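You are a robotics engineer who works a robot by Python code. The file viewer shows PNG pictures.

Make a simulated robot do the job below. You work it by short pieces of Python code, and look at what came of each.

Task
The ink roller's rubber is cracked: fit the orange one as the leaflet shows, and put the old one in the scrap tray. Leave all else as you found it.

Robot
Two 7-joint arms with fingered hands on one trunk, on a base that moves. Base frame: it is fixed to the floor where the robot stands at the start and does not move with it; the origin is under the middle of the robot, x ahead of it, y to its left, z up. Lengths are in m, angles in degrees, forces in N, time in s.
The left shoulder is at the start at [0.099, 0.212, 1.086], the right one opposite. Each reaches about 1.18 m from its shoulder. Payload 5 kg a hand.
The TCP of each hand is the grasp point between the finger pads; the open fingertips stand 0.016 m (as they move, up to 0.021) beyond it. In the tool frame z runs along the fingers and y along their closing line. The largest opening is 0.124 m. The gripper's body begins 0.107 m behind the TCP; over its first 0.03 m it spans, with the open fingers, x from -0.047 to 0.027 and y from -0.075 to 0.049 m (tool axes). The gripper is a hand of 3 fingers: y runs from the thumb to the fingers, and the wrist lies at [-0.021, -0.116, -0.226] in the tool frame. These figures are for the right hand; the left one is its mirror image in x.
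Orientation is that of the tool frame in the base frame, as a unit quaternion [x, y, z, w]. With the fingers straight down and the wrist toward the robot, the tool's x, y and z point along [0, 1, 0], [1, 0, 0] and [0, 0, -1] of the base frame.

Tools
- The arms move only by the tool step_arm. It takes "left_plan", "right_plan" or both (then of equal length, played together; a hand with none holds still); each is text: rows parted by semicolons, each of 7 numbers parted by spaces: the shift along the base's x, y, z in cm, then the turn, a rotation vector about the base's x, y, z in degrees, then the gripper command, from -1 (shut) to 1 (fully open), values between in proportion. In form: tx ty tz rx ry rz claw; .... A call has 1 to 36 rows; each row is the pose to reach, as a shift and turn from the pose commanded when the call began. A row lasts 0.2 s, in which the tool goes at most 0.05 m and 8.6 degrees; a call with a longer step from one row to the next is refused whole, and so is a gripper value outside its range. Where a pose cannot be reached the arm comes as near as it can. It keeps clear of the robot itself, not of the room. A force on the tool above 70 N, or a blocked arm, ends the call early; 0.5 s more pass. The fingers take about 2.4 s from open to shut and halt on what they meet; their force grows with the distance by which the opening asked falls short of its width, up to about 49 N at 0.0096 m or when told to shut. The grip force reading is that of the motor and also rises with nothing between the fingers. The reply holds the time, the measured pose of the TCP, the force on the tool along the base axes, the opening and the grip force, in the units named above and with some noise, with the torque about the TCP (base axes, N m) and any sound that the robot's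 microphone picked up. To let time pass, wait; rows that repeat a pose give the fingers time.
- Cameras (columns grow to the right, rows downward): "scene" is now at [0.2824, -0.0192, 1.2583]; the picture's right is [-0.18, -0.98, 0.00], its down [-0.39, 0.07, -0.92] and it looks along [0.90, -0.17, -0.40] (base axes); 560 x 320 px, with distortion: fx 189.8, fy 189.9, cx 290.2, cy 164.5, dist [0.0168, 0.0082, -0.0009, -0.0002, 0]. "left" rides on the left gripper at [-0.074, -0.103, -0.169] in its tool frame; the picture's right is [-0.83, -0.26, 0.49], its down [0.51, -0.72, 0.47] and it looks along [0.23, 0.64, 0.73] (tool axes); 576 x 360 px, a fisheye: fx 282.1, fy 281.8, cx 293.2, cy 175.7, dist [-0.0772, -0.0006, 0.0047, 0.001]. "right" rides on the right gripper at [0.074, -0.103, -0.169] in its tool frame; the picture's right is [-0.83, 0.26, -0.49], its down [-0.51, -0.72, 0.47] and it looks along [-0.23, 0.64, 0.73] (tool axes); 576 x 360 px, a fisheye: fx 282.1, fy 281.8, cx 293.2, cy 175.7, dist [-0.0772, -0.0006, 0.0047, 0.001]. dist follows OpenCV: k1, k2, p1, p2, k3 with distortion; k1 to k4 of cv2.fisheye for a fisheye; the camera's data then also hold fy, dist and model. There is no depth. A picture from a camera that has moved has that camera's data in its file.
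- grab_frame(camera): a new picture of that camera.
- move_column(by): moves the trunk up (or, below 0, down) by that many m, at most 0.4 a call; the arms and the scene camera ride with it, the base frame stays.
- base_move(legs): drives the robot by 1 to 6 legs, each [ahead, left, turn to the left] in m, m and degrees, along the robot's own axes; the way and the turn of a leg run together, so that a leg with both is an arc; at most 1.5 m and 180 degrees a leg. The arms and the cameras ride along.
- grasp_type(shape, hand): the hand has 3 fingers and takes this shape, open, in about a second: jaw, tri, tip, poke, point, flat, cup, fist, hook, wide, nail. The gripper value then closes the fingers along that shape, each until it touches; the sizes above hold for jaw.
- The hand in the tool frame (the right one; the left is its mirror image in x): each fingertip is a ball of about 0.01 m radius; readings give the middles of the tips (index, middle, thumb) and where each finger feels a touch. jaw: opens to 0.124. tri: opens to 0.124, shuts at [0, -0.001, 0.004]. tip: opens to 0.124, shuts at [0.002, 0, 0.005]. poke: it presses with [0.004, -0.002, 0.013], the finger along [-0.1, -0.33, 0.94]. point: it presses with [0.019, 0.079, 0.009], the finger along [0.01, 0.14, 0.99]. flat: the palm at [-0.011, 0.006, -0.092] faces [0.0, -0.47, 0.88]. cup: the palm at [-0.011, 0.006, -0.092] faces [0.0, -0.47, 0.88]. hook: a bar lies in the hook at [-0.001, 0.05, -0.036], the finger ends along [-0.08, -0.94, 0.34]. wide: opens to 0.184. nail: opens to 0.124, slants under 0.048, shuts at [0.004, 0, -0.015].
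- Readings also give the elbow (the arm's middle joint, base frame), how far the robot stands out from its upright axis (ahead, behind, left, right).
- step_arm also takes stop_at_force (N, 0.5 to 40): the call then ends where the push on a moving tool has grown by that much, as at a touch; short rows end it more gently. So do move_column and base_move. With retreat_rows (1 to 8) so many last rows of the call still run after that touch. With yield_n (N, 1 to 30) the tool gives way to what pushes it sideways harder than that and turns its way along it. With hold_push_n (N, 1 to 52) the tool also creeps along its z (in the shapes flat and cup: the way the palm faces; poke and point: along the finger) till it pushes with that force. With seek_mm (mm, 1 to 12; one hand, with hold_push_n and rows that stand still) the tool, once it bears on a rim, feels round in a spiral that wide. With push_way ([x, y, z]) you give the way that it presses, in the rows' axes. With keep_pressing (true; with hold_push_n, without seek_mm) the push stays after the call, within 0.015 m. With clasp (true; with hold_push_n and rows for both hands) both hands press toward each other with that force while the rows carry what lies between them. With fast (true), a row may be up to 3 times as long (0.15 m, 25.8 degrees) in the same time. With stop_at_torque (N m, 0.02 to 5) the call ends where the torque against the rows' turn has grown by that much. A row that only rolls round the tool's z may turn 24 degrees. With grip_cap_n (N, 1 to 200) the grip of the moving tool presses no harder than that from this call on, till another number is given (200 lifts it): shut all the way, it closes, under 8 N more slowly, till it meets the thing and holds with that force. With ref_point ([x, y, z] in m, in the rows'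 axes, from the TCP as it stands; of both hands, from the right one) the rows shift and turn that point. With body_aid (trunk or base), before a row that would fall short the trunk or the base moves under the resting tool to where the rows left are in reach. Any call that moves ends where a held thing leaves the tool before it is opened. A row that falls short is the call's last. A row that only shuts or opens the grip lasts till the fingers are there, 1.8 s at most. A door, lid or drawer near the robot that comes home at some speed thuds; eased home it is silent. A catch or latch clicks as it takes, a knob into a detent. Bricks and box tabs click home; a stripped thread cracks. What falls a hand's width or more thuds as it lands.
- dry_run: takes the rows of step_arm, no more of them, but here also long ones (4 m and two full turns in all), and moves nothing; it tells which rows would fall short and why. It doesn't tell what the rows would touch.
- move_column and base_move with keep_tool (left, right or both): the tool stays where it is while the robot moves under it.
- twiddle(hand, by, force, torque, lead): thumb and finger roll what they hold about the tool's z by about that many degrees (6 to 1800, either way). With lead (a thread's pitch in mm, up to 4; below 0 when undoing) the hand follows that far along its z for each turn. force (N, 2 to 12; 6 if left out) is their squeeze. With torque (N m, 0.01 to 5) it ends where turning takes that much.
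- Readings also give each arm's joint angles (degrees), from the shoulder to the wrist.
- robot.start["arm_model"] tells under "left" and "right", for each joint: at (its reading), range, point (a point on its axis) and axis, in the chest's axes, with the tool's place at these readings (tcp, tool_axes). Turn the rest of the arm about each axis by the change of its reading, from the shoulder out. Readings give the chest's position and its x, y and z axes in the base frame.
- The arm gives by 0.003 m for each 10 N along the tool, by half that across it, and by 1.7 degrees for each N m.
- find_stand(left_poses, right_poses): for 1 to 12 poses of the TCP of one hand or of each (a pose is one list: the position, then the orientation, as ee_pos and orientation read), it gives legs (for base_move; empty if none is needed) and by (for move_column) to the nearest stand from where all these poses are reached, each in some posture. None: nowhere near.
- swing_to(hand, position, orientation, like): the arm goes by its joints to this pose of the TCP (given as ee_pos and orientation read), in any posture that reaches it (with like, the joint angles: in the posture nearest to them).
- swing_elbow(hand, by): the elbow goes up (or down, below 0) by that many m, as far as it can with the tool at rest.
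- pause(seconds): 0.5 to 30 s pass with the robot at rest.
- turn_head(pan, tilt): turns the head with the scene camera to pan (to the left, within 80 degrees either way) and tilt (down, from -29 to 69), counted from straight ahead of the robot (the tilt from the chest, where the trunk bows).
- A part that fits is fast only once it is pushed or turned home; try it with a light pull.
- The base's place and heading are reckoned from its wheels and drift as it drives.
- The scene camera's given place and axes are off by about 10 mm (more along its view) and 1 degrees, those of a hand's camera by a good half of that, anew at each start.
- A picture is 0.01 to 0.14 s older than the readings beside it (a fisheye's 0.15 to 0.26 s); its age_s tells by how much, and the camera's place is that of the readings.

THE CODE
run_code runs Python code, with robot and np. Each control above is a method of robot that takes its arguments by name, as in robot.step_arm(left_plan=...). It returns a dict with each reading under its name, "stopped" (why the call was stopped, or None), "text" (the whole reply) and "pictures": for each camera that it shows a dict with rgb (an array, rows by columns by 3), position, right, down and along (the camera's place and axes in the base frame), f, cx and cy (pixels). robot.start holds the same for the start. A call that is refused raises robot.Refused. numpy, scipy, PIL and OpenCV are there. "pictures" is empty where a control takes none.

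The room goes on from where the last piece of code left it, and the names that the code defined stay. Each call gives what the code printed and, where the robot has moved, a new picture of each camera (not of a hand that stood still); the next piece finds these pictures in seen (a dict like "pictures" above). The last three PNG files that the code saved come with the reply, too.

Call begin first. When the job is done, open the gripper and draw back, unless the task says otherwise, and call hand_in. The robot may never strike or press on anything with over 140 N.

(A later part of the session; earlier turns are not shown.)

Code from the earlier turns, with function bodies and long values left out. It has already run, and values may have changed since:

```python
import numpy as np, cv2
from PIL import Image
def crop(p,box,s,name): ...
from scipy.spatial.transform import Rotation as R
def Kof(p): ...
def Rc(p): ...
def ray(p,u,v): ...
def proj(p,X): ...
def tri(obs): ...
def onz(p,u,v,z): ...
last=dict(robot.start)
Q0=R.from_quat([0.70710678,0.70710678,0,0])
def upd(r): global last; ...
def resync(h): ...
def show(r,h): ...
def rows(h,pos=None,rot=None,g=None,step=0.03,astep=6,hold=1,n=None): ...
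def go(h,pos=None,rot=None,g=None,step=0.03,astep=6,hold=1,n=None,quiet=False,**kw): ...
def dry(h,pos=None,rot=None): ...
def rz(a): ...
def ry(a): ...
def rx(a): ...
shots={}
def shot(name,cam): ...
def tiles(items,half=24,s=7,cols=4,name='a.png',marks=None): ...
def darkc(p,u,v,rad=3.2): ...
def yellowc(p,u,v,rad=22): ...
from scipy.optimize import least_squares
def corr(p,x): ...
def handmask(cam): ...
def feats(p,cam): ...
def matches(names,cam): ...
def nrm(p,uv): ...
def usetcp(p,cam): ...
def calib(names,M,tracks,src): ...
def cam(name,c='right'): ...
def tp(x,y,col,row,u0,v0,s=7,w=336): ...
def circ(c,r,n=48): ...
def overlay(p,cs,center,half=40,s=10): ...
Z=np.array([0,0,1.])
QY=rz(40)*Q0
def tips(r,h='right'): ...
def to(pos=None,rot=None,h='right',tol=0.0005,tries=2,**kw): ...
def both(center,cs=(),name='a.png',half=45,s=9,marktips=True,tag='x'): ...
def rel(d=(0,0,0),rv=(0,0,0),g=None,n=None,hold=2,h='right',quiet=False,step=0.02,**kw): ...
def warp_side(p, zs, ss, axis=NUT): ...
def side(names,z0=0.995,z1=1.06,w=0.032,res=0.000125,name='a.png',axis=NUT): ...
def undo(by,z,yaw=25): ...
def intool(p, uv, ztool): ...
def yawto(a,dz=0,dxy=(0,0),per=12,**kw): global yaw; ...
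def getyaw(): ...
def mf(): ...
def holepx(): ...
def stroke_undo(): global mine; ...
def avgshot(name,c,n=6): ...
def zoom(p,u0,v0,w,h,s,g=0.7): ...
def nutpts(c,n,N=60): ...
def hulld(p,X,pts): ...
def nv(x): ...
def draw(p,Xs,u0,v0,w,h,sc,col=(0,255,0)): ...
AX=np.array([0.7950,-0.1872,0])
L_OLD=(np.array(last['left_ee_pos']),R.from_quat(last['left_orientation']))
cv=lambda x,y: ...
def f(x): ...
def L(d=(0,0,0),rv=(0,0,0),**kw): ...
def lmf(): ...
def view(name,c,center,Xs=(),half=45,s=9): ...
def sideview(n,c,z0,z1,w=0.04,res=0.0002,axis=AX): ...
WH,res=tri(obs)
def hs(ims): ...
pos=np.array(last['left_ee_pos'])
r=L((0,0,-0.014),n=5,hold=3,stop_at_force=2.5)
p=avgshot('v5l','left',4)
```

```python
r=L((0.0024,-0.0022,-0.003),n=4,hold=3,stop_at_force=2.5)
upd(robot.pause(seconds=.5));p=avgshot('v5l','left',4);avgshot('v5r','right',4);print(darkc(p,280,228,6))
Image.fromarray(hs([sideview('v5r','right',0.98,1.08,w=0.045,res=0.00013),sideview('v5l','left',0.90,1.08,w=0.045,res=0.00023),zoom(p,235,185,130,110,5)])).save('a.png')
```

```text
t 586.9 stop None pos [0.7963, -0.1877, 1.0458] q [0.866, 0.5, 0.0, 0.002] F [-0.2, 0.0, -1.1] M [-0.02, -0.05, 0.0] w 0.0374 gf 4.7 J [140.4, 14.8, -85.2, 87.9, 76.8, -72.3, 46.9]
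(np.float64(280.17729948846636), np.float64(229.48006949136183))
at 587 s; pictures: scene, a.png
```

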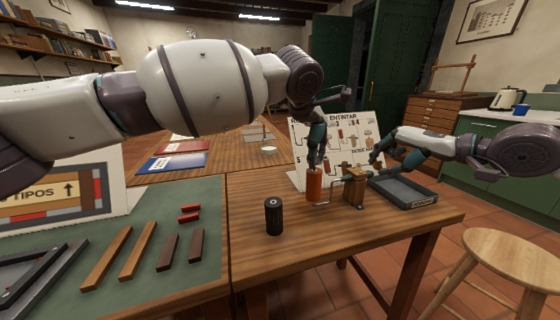

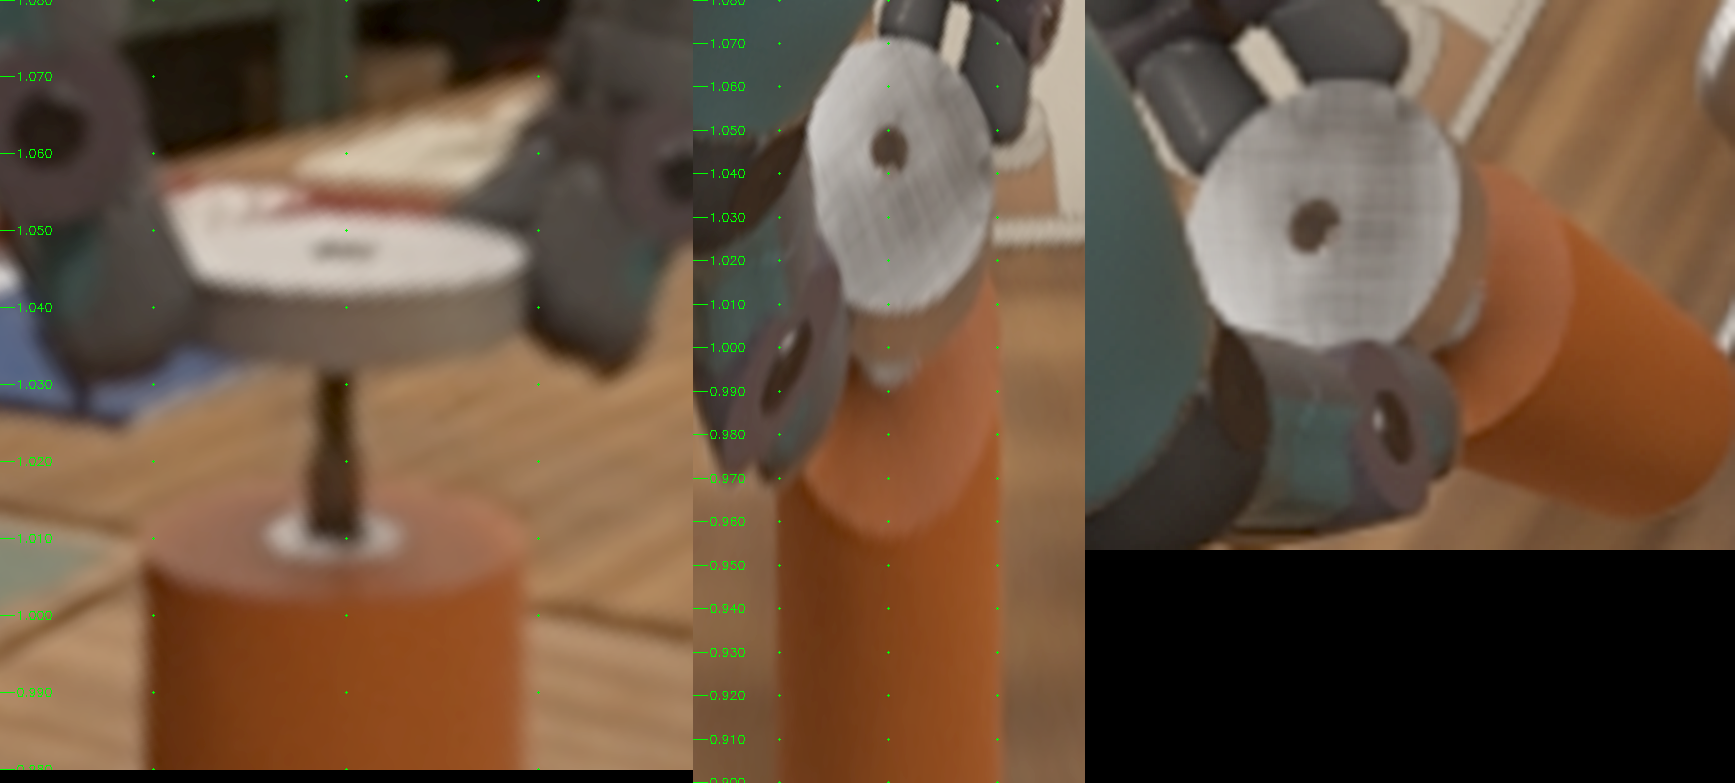

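```python
r=L((-0.0003,0,-0.011),n=11,hold=1,stop_at_force=2.2);print(lmf())
fr=[sideview(avgshot('s','right',2) and 's','right',0.98,1.08,w=0.045,res=0.00015)]
if not r['stopped']:
    r=L((0,0,-0.0165),n=16,hold=1,stop_at_force=2.5);print(lmf())
    fr.append(sideview(avgshot('s','right',2) and 's','right',0.98,1.08,w=0.045,res=0.00015))
p=avgshot('v6l','left',3)
Image.fromarray(hs(fr+[zoom(p,235,185,130,110,5)])).save('a.png')
```

```text
t 590.2 stop None pos [0.7967, -0.1872, 1.0342] q [0.866, 0.5, 0.0, 0.002] F [-0.7, 1.0, 0.0] M [-0.01, 0.0, 0.02] w 0.0378 gf 4.9 J [139.6, 15.0, -85.5, 88.5, 75.8, -71.9, 47.4]
[-0.26 -0.28  0.12]
t 593.0 stop stopped in row 8 (left hand): the force on the tool changed by as much as was asked; the commanded pose now lies on the row's line, as far along as the tool got pos [0.7966, -0.1879, 1.0288] q [0.866, 0.5, 0.001, 0.002] F [1.7, 0.9, -1.4] M [0.0, -0.03, 0.01] w 0.0388 gf 5.5 J [139.1, 15.1, -85.6, 88.9, 75.3, -71.8, 47.7]
[ 0.84  1.24 -0.86]
at 594 s; pictures: scene, left, a.png
```

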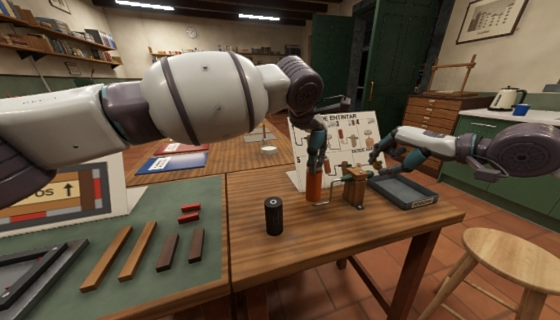

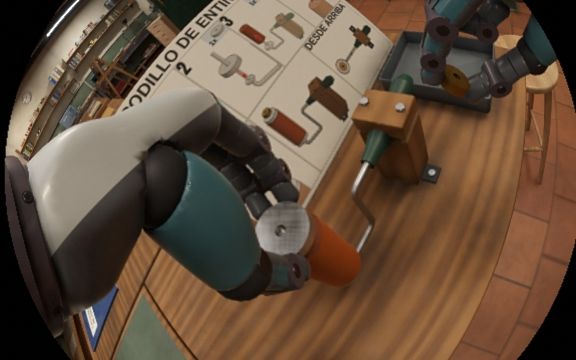

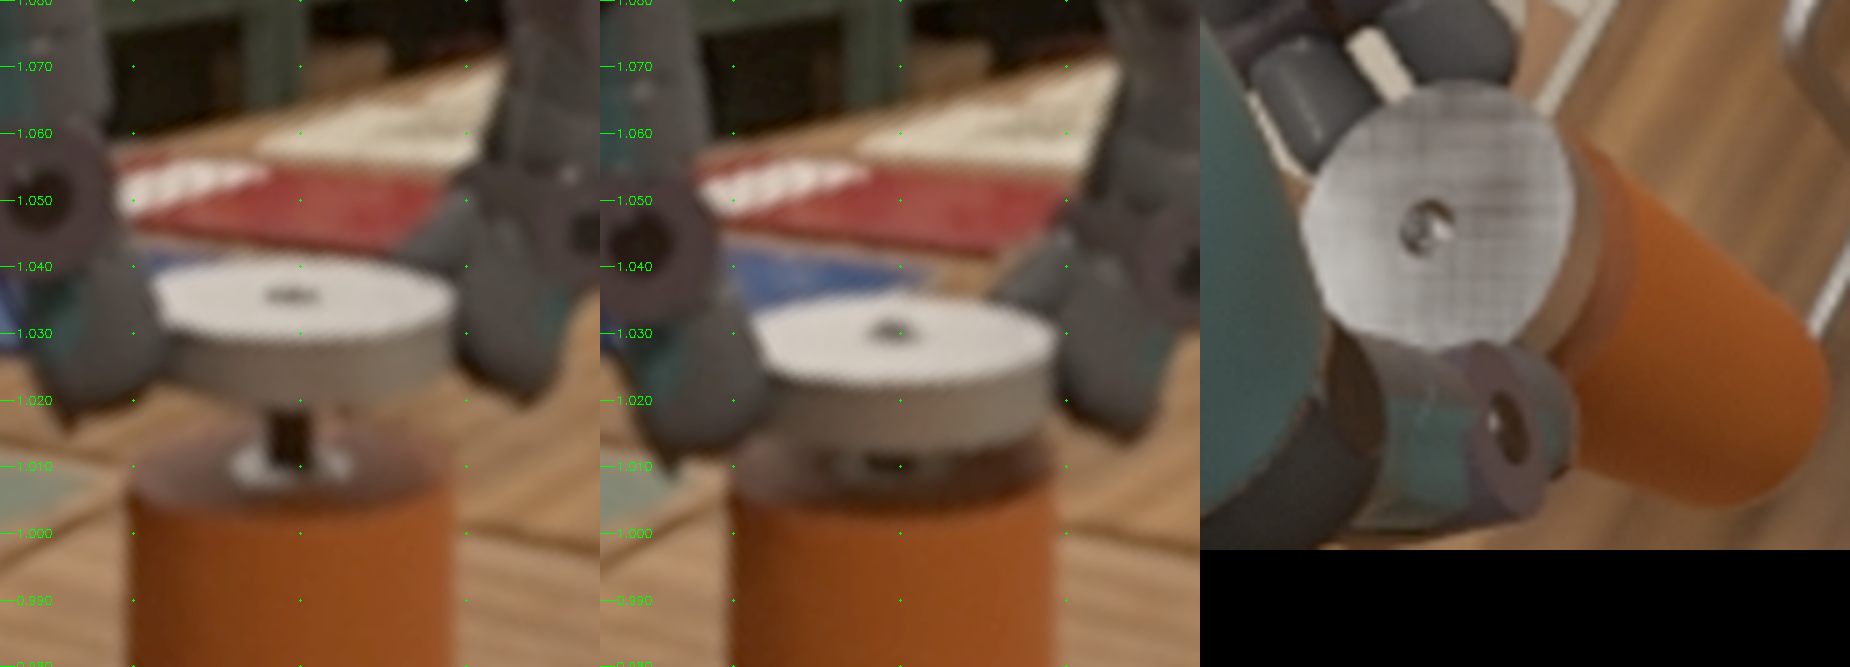

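```python
r=L((0.0004,0.0006,0),n=1,hold=2);print(lmf())
r=L((0,0,-0.0115),n=12,hold=1,stop_at_force=3.5);print(lmf())
avgshot('s','right',2);p=avgshot('v6l','left',3)
Image.fromarray(hs([sideview('s','right',0.98,1.08,w=0.045,res=0.00015),zoom(p,235,185,130,110,5)])).save('a.png')
```

```text
t 594.2 stop None pos [0.7961, -0.187, 1.0295] q [0.866, 0.5, 0.0, 0.002] F [0.1, 0.6, -0.1] M [-0.03, 0.03, -0.04] w 0.0393 gf 4.9 J [139.1, 15.1, -85.5, 88.9, 75.4, -71.8, 47.6]
[-0.01 -0.02 -0.45]
t 597.6 stop None pos [0.7965, -0.1877, 1.0202] q [0.866, 0.5, 0.0, 0.001] F [-0.1, 1.1, 1.2] M [0.03, 0.04, -0.03] w 0.0395 gf 4.5 J [138.4, 15.1, -85.8, 89.2, 74.6, -71.5, 48.0]
[0.12 0.84 0.77]
at 598 s; pictures: scene, left, a.png
```

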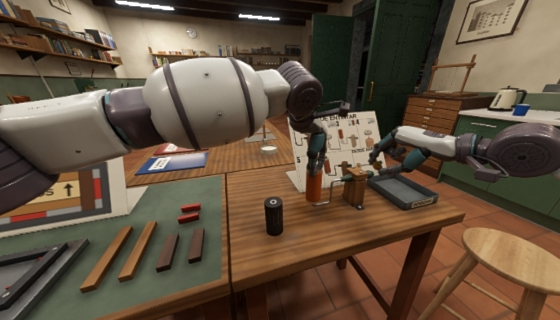

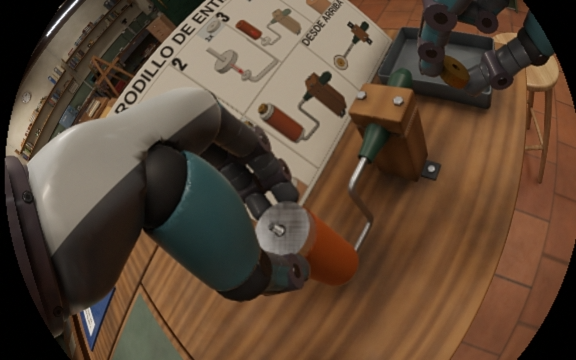

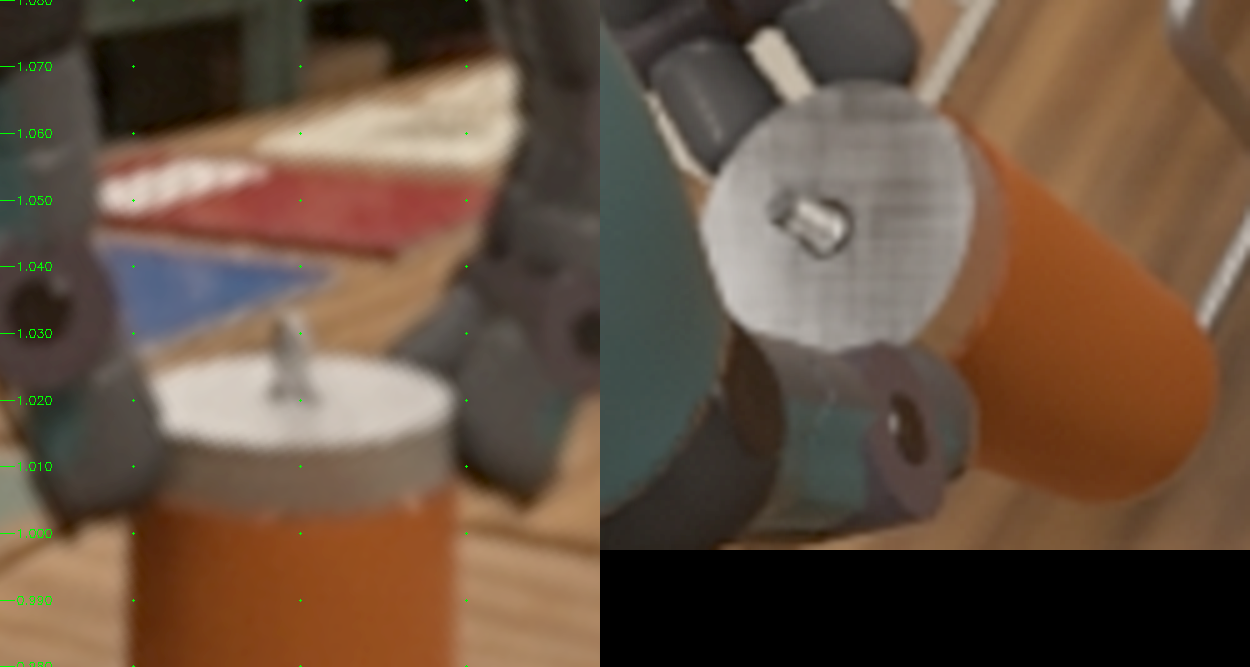

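```python
r=L(g=-0.05,hold=3);r=L(g=0.2,hold=2)
r=L((0,0,0.06),step=0.012,hold=0)
resync('left');r=go('left',[0.765,-0.04,1.09],rz(-30)*ry(-20)*Q0,step=0.015,hold=0)
resync('left');r=go('left',[0.775,-0.02,1.035],L_OLD[1],step=0.012,astep=5,hold=2);resync('left');print(r['left_elbow'],tips(r,'left'))
print(holepx(),last['right_gripper_width'],last['right_touch'])
resync('right');r=go('right',[0.76,-0.28,1.085],rz(35)*ry(-20)*Q0,step=0.012,astep=4,hold=0)
resync('right');r=go('right',[0.7965,-0.1865,1.068],QY,step=0.01,astep=3,hold=3);resync('right');yaw=40
upd(robot.pause(seconds=.5));print(holepx(),last['right_touch']);avgshot('n1l','left',5);p=avgshot('n1r','right',5)
Image.fromarray(hs([sideview('n1l','left',0.995,1.09,w=0.04,res=0.00011),zoom(p,250,200,90,90,9)])).save('a.png')
```

```text
t 600.2 stop None pos [0.7965, -0.1881, 1.0199] q [0.866, 0.5, 0.0, 0.002] F [-0.9, -0.4, 0.6] M [-0.01, 0.03, -0.03] w 0.057 gf 0.1 J [138.4, 15.1, -85.8, 89.2, 74.5, -71.4, 48.1]
t 601.4 stop None pos [0.7965, -0.1881, 1.0198] q [0.866, 0.5, 0.0, 0.002] F [-0.9, -0.2, -0.6] M [0.02, 0.03, 0.01] w 0.0735 gf 0.0 J [138.4, 15.1, -85.8, 89.2, 74.5, -71.4, 48.1]
t 602.9 stop None pos [0.7961, -0.1884, 1.0772] q [0.866, 0.5, 0.0, 0.002] F [-0.3, 0.6, 0.8] M [0.02, 0.03, 0.01] w 0.0736 gf 0.0 J [141.9, 14.1, -83.4, 86.0, 78.5, -74.2, 45.4]
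t 606.3 stop None pos [0.7663, -0.0395, 1.091] q [0.852, 0.494, 0.087, 0.149] F [0.5, -0.5, 0.2] M [0.01, -0.02, -0.01] w 0.0738 gf 0.0 J [138.8, 38.9, -81.4, 113.8, 61.9, -62.9, 54.1]
t 608.7 stop None pos [0.7752, -0.0192, 1.0347] q [0.815, 0.469, 0.17, 0.294] F [-0.1, -0.2, -0.8] M [0.03, -0.02, -0.02] w 0.0738 gf 0.1 J [123.8, 46.6, -79.8, 124.0, 27.1, -51.6, 68.4]
[0.4548, 0.5318, 1.0729] [[ 0.803  -0.0504  1.0603]
 [ 0.8153 -0.029   1.0609]
 [ 0.7442 -0.0013  1.0013]]
[300.3 241.8] 0.0197 [[0.0018, 0.0099, 0.0051], None, [0.0014, -0.0139, 0.004]]
t 610.8 stop None pos [0.7618, -0.2808, 1.0858] q [0.454, 0.874, 0.154, 0.078] F [0.4, -0.1, -0.7] M [-0.02, -0.01, 0.0] w 0.0197 gf 8.2 J [-4.3, 112.0, 52.5, 110.4, 106.3, -36.1, 3.2]
t 613.7 stop None pos [0.796, -0.1866, 1.0683] q [0.422, 0.907, 0.0, 0.004] F [-0.2, 0.0, -0.1] M [0.0, 0.02, -0.02] w 0.0197 gf 7.7 J [-9.6, 133.0, 54.3, 98.2, 116.9, -48.6, 1.2]
[300.7 242.1] [[0.0025, 0.0101, 0.0053], None, [0.0012, -0.0144, 0.0033]]
at 614 s; pictures: scene, right, left, a.png
```

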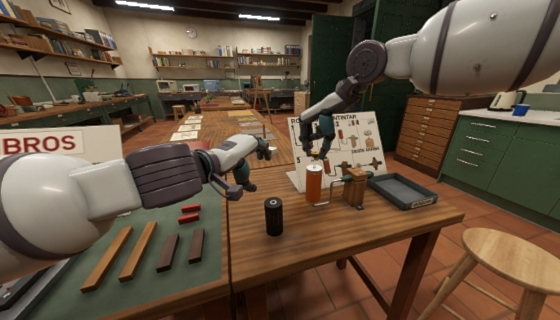

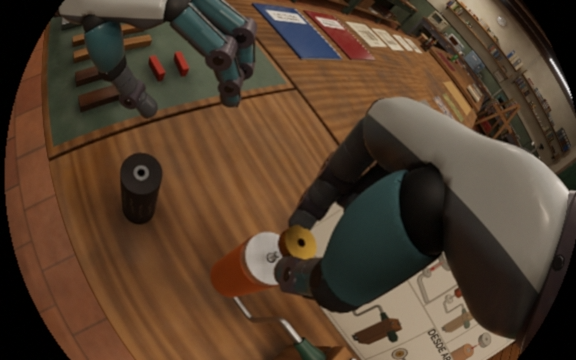

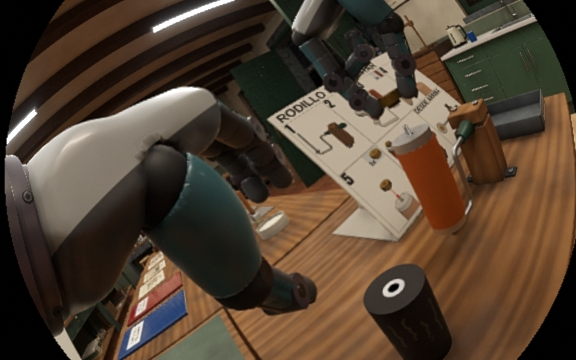

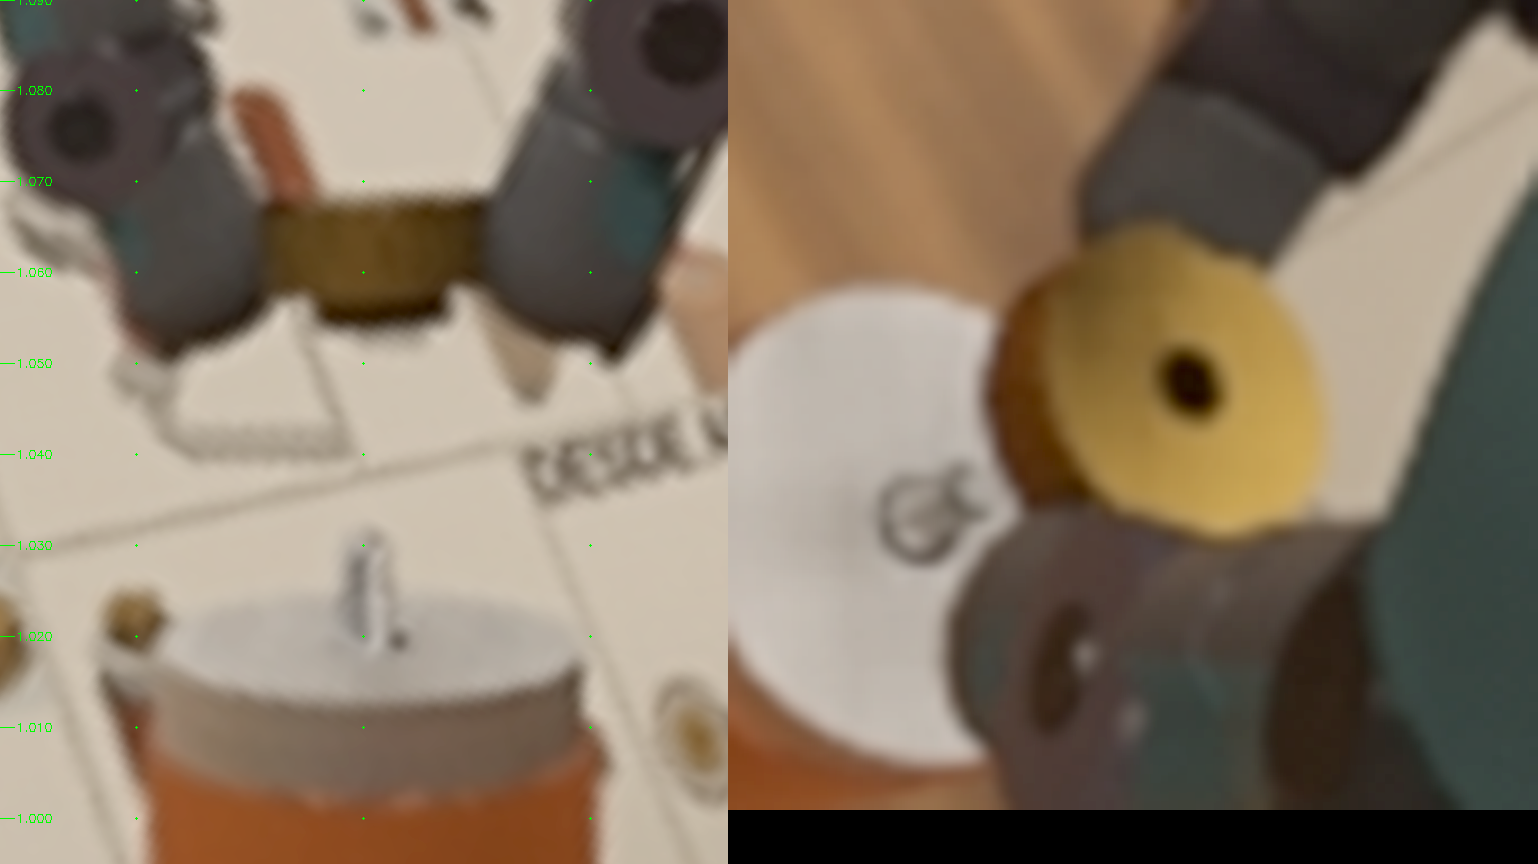

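```python
ims=[sideview('n1l','left',1.04,1.085,w=0.03,res=0.0001)]
for a,n in((-5,'n2'),(85,'n3')):
    yawto(a,per=6,hold=3);upd(robot.pause(seconds=.5));avgshot(n+'l','left',5);avgshot(n+'r','right',3);print(last['right_ee_pos'],last['right_orientation'],holepx())
    ims.append(sideview(n+'l','left',1.04,1.085,w=0.03,res=0.0001))
yawto(40,per=6,hold=3)
Image.fromarray(hs(ims)).save('a.png')
Image.fromarray(hs([zoom(shots[n],270,215,56,56,11) for n in('g0','n1r','n2r')])).save('b.png')
```

```text
[0.7975, -0.1864, 1.0686] [0.738, 0.675, 0.0, 0.001] [300.6 242. ]
[0.796, -0.1858, 1.0669] [0.045, 0.999, 0.003, 0.003] [300.3 242.2]
at 624 s; pictures: scene, a.png, b.png
```

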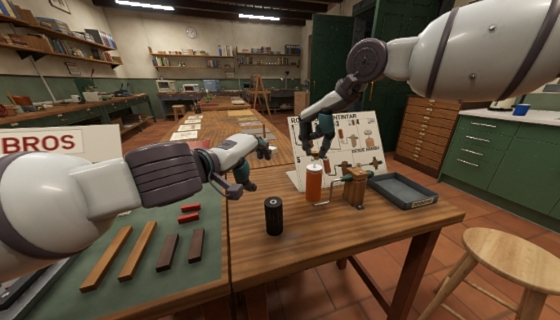

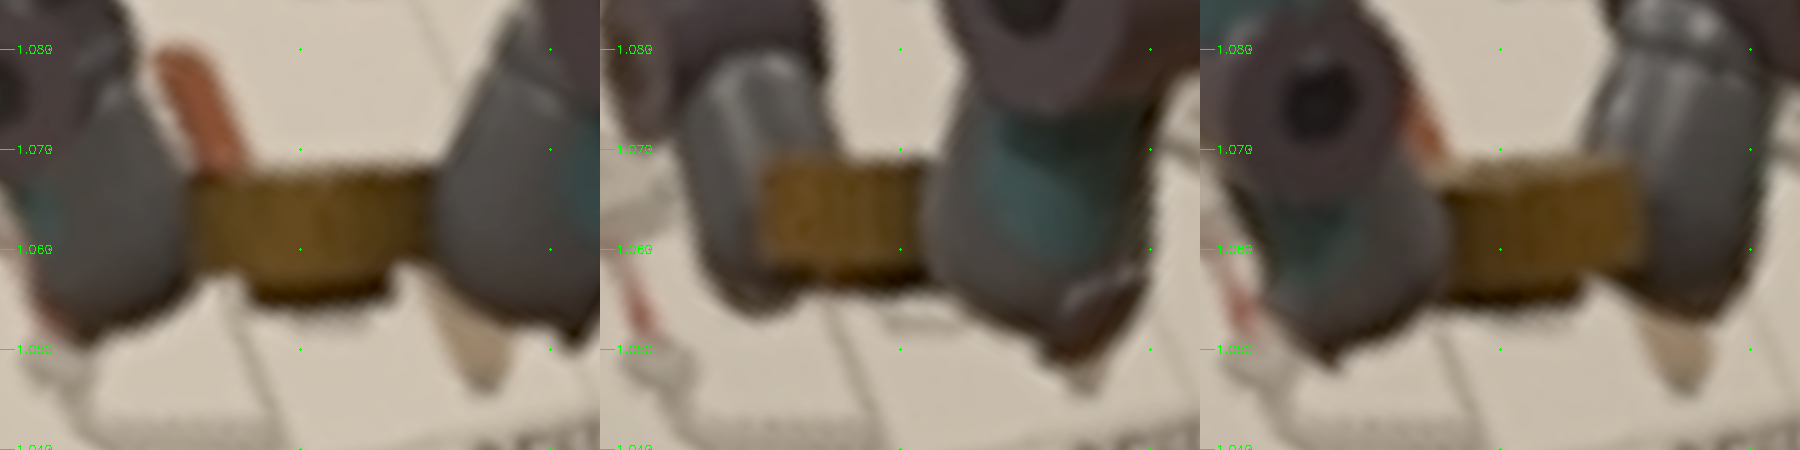

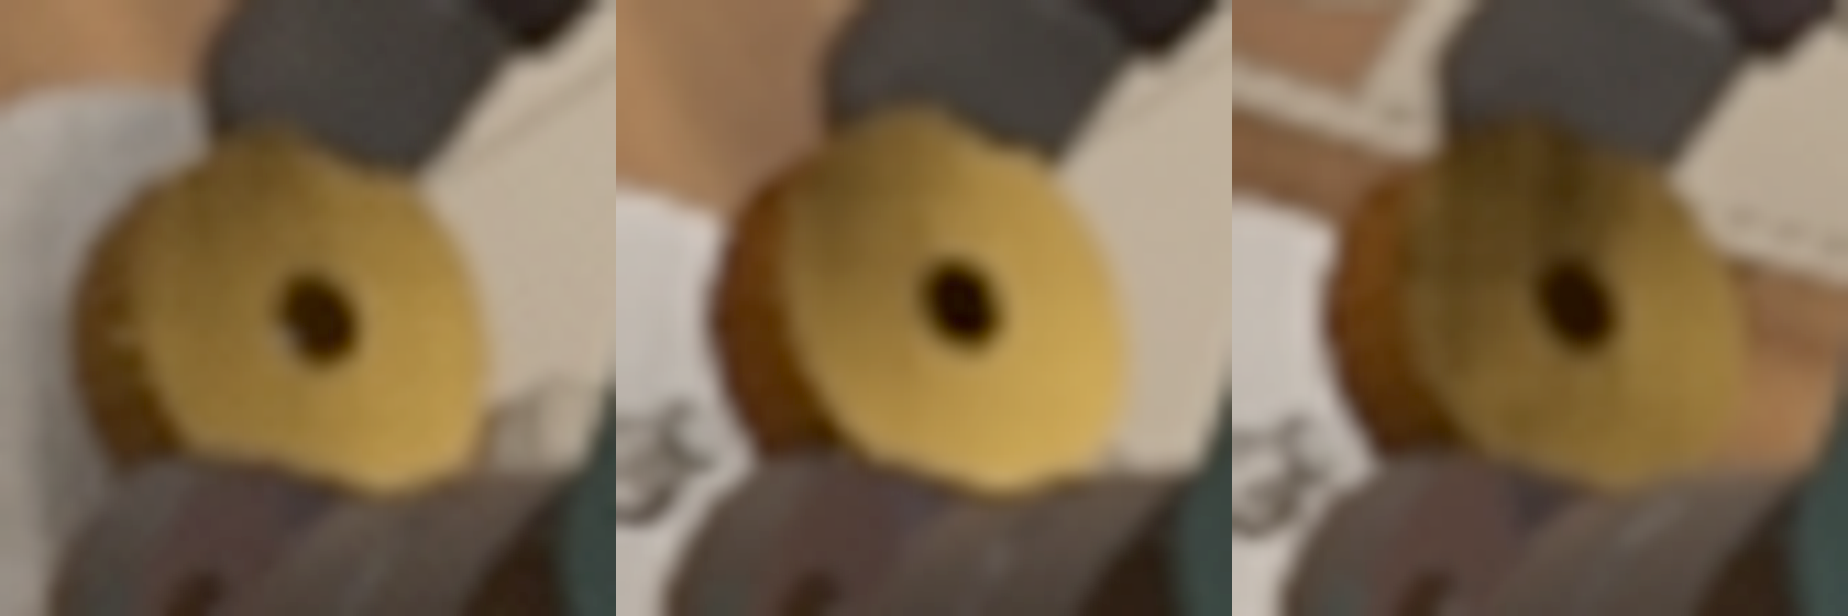

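```python
Rt=R.from_quat(last['right_orientation']);xt,yt=Rt.apply([1,0,0]),Rt.apply([0,1,0])
n=Z+np.radians(-4.7)*xt+np.radians(2.6)*yt;rv=np.degrees(np.cross(n/np.linalg.norm(n),Z));print(rv)
r=rel((0,0,-0.015),rv,n=6,hold=3,stop_at_force=2.5)
ims=[]
for a,n in((-5,'n2'),(85,'n3'),(40,'n1')):
    yawto(a,per=6,hold=3);upd(robot.pause(seconds=.5));avgshot(n+'l','left',5);avgshot(n+'r','right',3);print(last['right_ee_pos'],last['right_orientation'],holepx())
    ims.append(sideview(n+'l','left',1.005,1.07,w=0.03,res=0.0001))
Image.fromarray(hs(ims)).save('a.png')
Image.fromarray(hs([zoom(shots[n],250,205,75,75,8) for n in('g0','n1r','n2r')])).save('b.png')
```

```text
[-1.9028 -4.9967  0.    ]
t 625.5 stop None pos [0.7968, -0.1856, 1.0516] q [0.421, 0.906, 0.005, 0.047] F [-0.2, -0.6, 0.3] M [-0.01, 0.01, 0.02] w 0.0198 gf 7.9 J [-14.5, 129.6, 61.1, 102.3, 104.5, -48.7, 7.2]
[0.7963, -0.1864, 1.0524] [0.735, 0.676, -0.017, 0.047] [300.3 241.9]
[0.7966, -0.1861, 1.0526] [0.044, 0.998, 0.021, 0.042] [300.3 242.2]
[0.7947, -0.1863, 1.0527] [0.42, 0.906, 0.006, 0.049] [300.3 242.6]
at 635 s; pictures: scene, right, a.png, b.png
```

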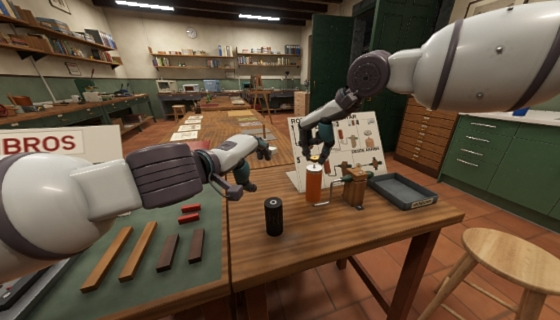

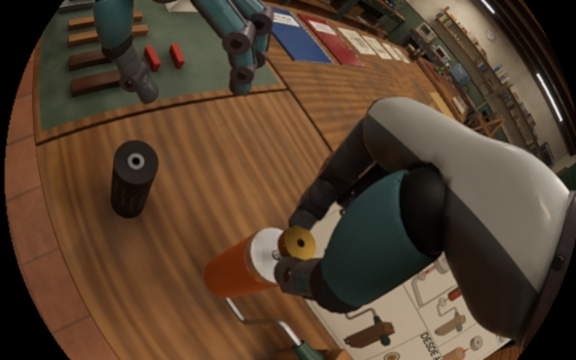

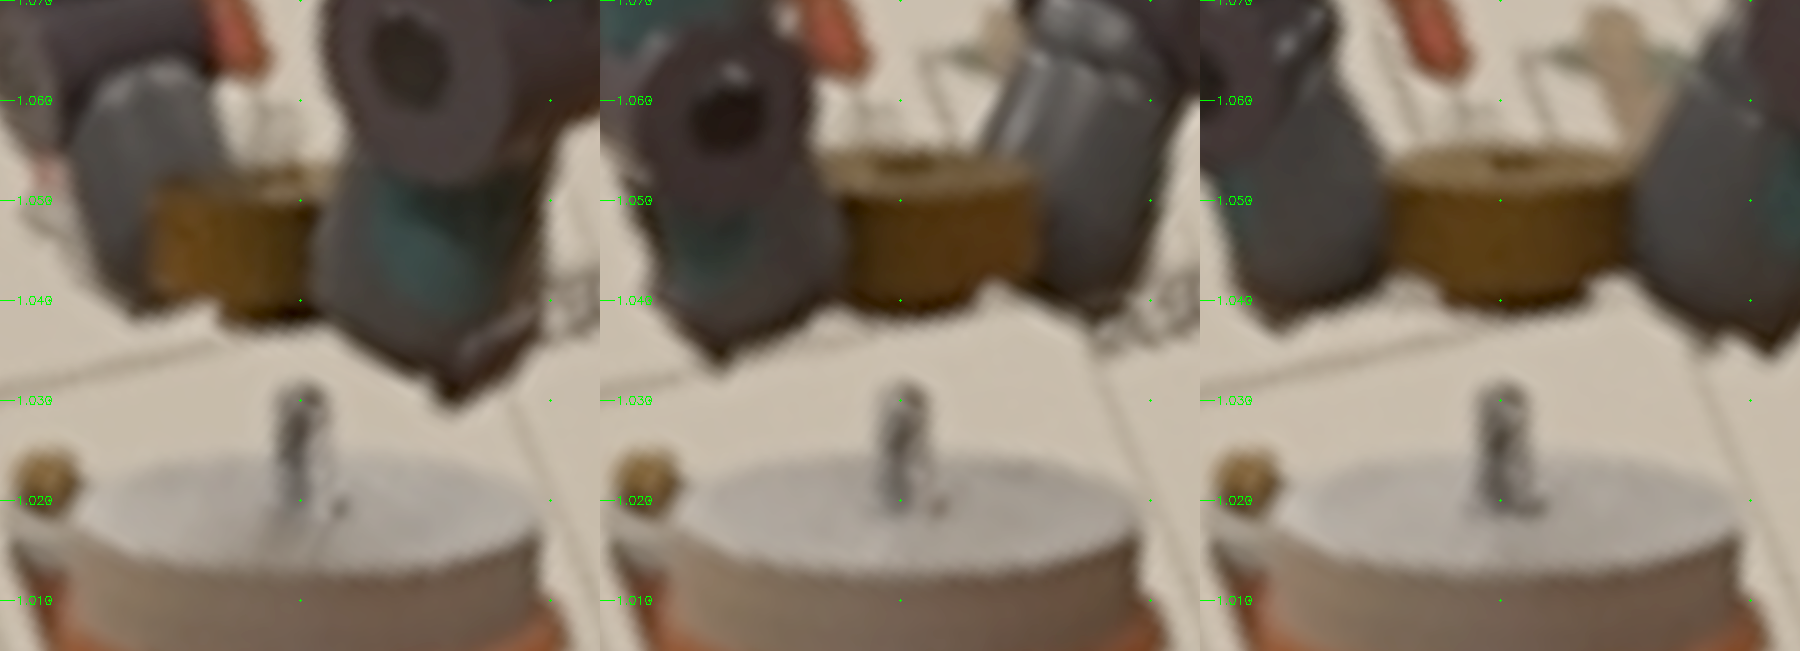

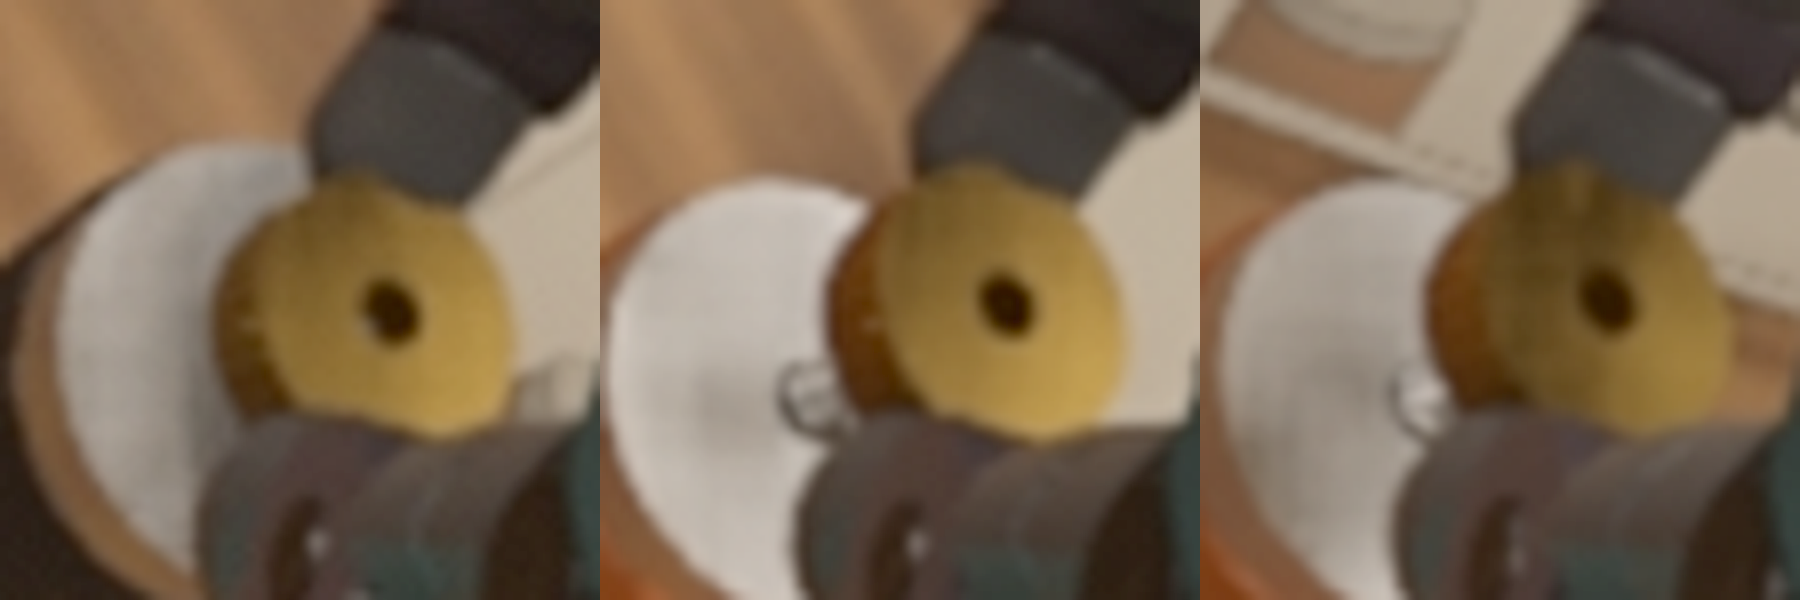

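```python
pr=cam('n1r');pl=cam('n1l','left')
Wp=[((x-600)/8-.5+250,y/8-.5+205) for x,y in[(612,320),(630,255),(690,195),(770,177),(850,195),(612,400),(640,490),(700,560),(770,598)]]
def f(x): return hulld(pr,circ([x[0],x[1],1.019],x[2]),Wp)
s=least_squares(f,[0.795,-0.187,0.0238],x_scale=.001,jac=lambda x:np.array([(f(x+d)-f(x-d))/(2*d.sum()) for d in np.diag([2e-4]*3)]).T);print('washer',s.x,s.cost)
print('washer hole',onz(pr,277,254.5,1.019));print('nut',onz(pr,300.3,242.4,1.0532))
d=AX-pl['position'];d[2]=0;d/=np.linalg.norm(d);print('left e',d[1],-d[0])
d=AX-pr['position'];d[2]=0;d/=np.linalg.norm(d);print('right e',d[1],-d[0])
Image.fromarray(sideview('n1r','right',0.93,1.075,w=0.04,res=0.00015)).save('a.png')
```

```text
washer [ 0.7959 -0.187   0.0234] 0.23479329968687263
washer hole [ 0.7964 -0.1883  1.019 ]
nut [ 0.7945 -0.1872  1.0532]
left e -0.6687806903052368 -0.7434597422018566
right e -0.025853129795186 -0.999665751979027
at 635 s; pictures: a.png
```

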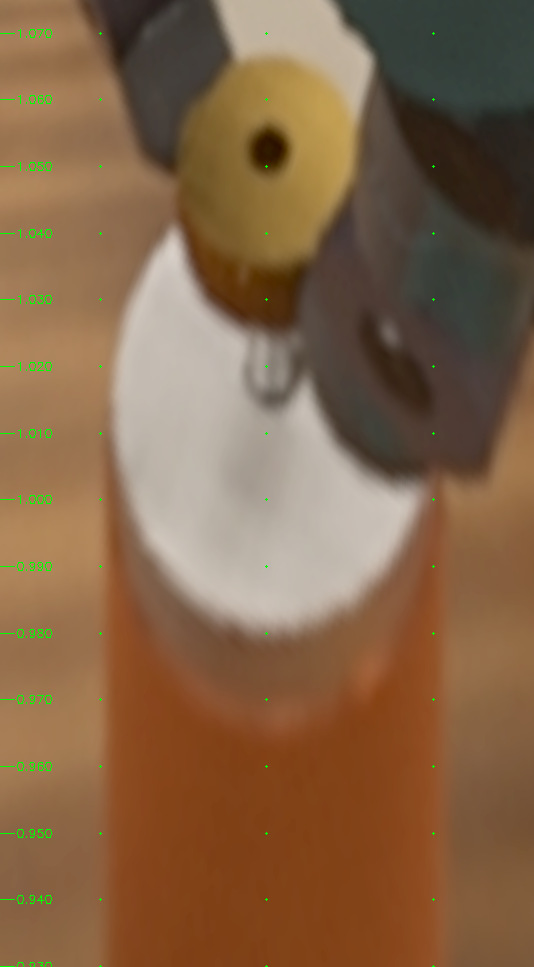

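```python
r=rel((0.0021,-0.0006,-0.006),n=6,hold=3,stop_at_force=2.5)
def look2(z1=1.06):
    upd(robot.pause(seconds=.5));avgshot('n1l','left',5);avgshot('n1r','right',4);print(holepx(),last['right_mean force'],last.get('right_touch'))
    Image.fromarray(hs([sideview('n1l','left',1.005,z1,w=0.03,res=0.00008),sideview('n1r','right',0.96,z1+0.01,w=0.04,res=0.00015)])).save('a.png')
look2()
```

```text
t 637.3 stop None pos [0.7971, -0.1858, 1.0464] q [0.421, 0.906, 0.006, 0.05] F [0.2, 1.0, -0.9] M [0.03, -0.04, 0.01] w 0.0207 gf 8.3 J [-15.9, 129.1, 62.0, 102.5, 103.2, -48.6, 7.5]
[300.2 242.5] [0.22, -0.2, -0.5] [[0.002, 0.0099, 0.0051], None, [0.0014, -0.0146, 0.0038]]
at 638 s; pictures: scene, right, a.png
```

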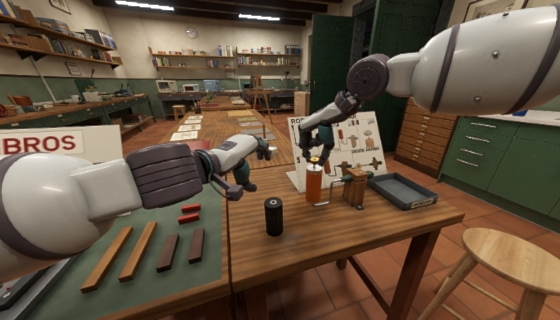

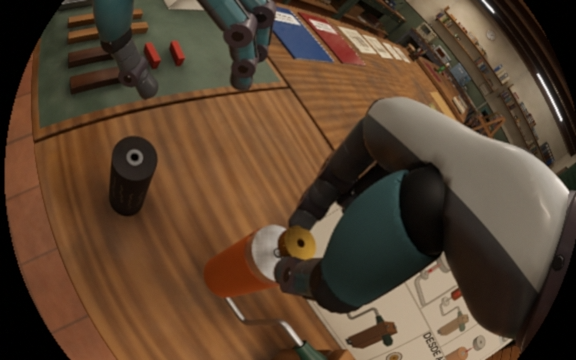

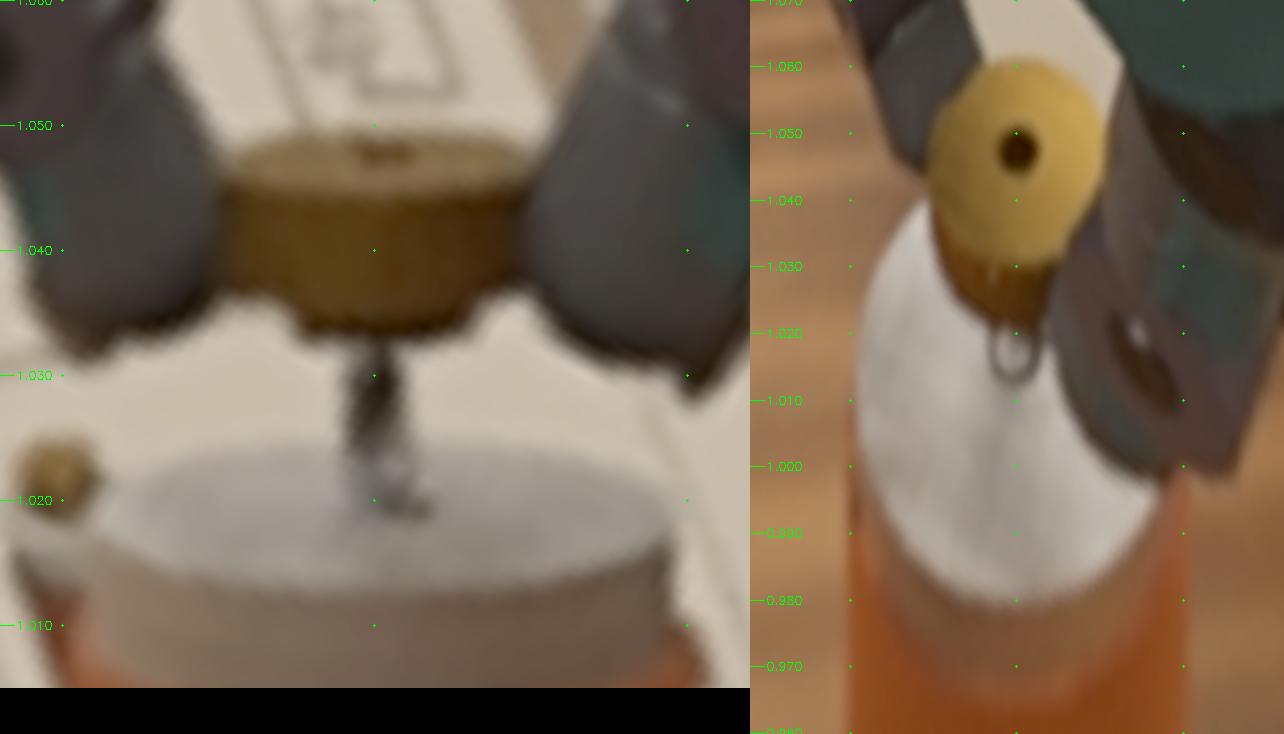

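```python
r=rel((0.0002,0.0004,-0.001),n=2,hold=2)
r=rel((0,0,-0.010),n=20,hold=2,stop_at_force=2.5)
look2()
```

```text
t 638.7 stop None pos [0.7976, -0.1857, 1.0457] q [0.421, 0.906, 0.006, 0.05] F [0.7, -0.4, -0.5] M [0.0, 0.0, -0.01] w 0.0207 gf 8.5 J [-15.9, 129.2, 62.0, 102.6, 103.1, -48.5, 7.6]
t 643.5 stop stopped in row 21 (right hand): the force on the tool changed by as much as was asked; the commanded pose now lies on the row's line, as far along as the tool got pos [0.7977, -0.1871, 1.0376] q [0.421, 0.906, 0.006, 0.05] F [0.2, 1.2, 0.9] M [-0.01, 0.0, 0.02] w 0.0206 gf 8.2 J [-16.2, 129.1, 61.5, 103.0, 102.5, -47.7, 7.9]
[300.7 242.8] [-0.77, 0.7, 0.8] [[0.0023, 0.0095, 0.0052], None, [0.0001, -0.0154, 0.0044]]
at 644 s; pictures: scene, right, a.png
```

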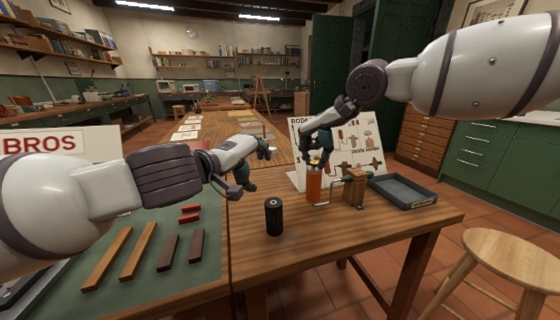

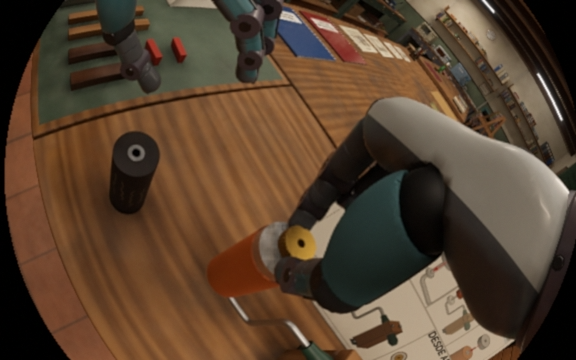

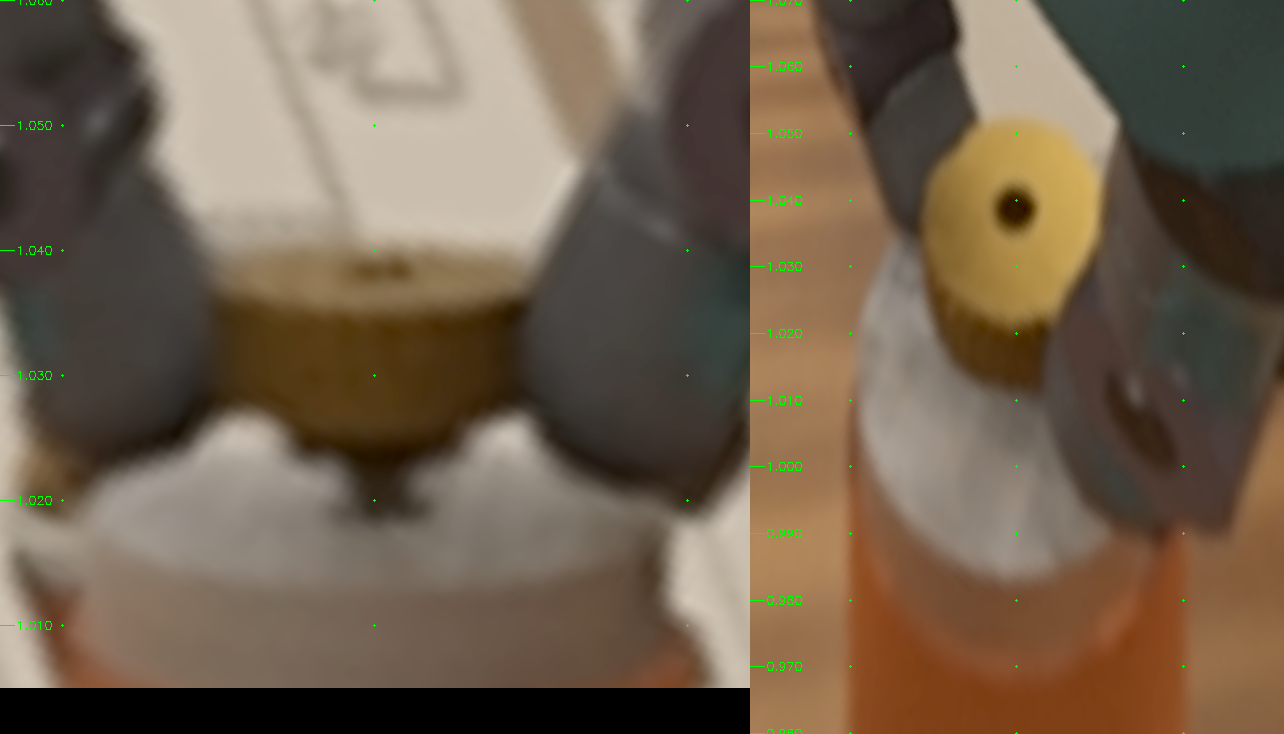

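```python
def refp(t=(0.0011,-0.0023,0)): return [float(a) for a in R.from_quat(last['right_orientation']).apply(t)]
r=rel((-0.0004,0.0004,-0.0008),n=2,hold=2,quiet=True);print(mf())
r=yawto(85,per=6,ref_point=refp());print(mf(),last['right_moment'],holepx())
for a in(30,-25):
    r=yawto(a,dz=-0.0002,per=6,ref_point=refp());print(a,mf(),last['right_moment'],holepx(),last['right_gripper_width'],last['right_touch'])
look2()
```

```text
[-0.21  0.28  2.05]
[-4.29 -0.92  0.36] [-0.01, -0.02, -0.07] [302.3 244. ]
30 [-3.27 -0.2   1.74] [0.01, -0.03, 0.03] [302.7 243.8] 0.0215 [[0.0018, 0.011, 0.0061], None, [-0.0005, -0.0166, 0.0041]]
-25 [0.78 1.83 1.82] [-0.03, -0.09, 0.02] [301.8 241.8] 0.0215 [[0.0026, 0.0142, 0.0077], None, [0.0006, -0.0142, 0.0042]]
[301.9 241.8] [0.63, 1.24, 2.24] [[0.0036, 0.0137, 0.0079], None, [0.0011, -0.0142, 0.0039]]
at 655 s; pictures: scene, right, a.png
```

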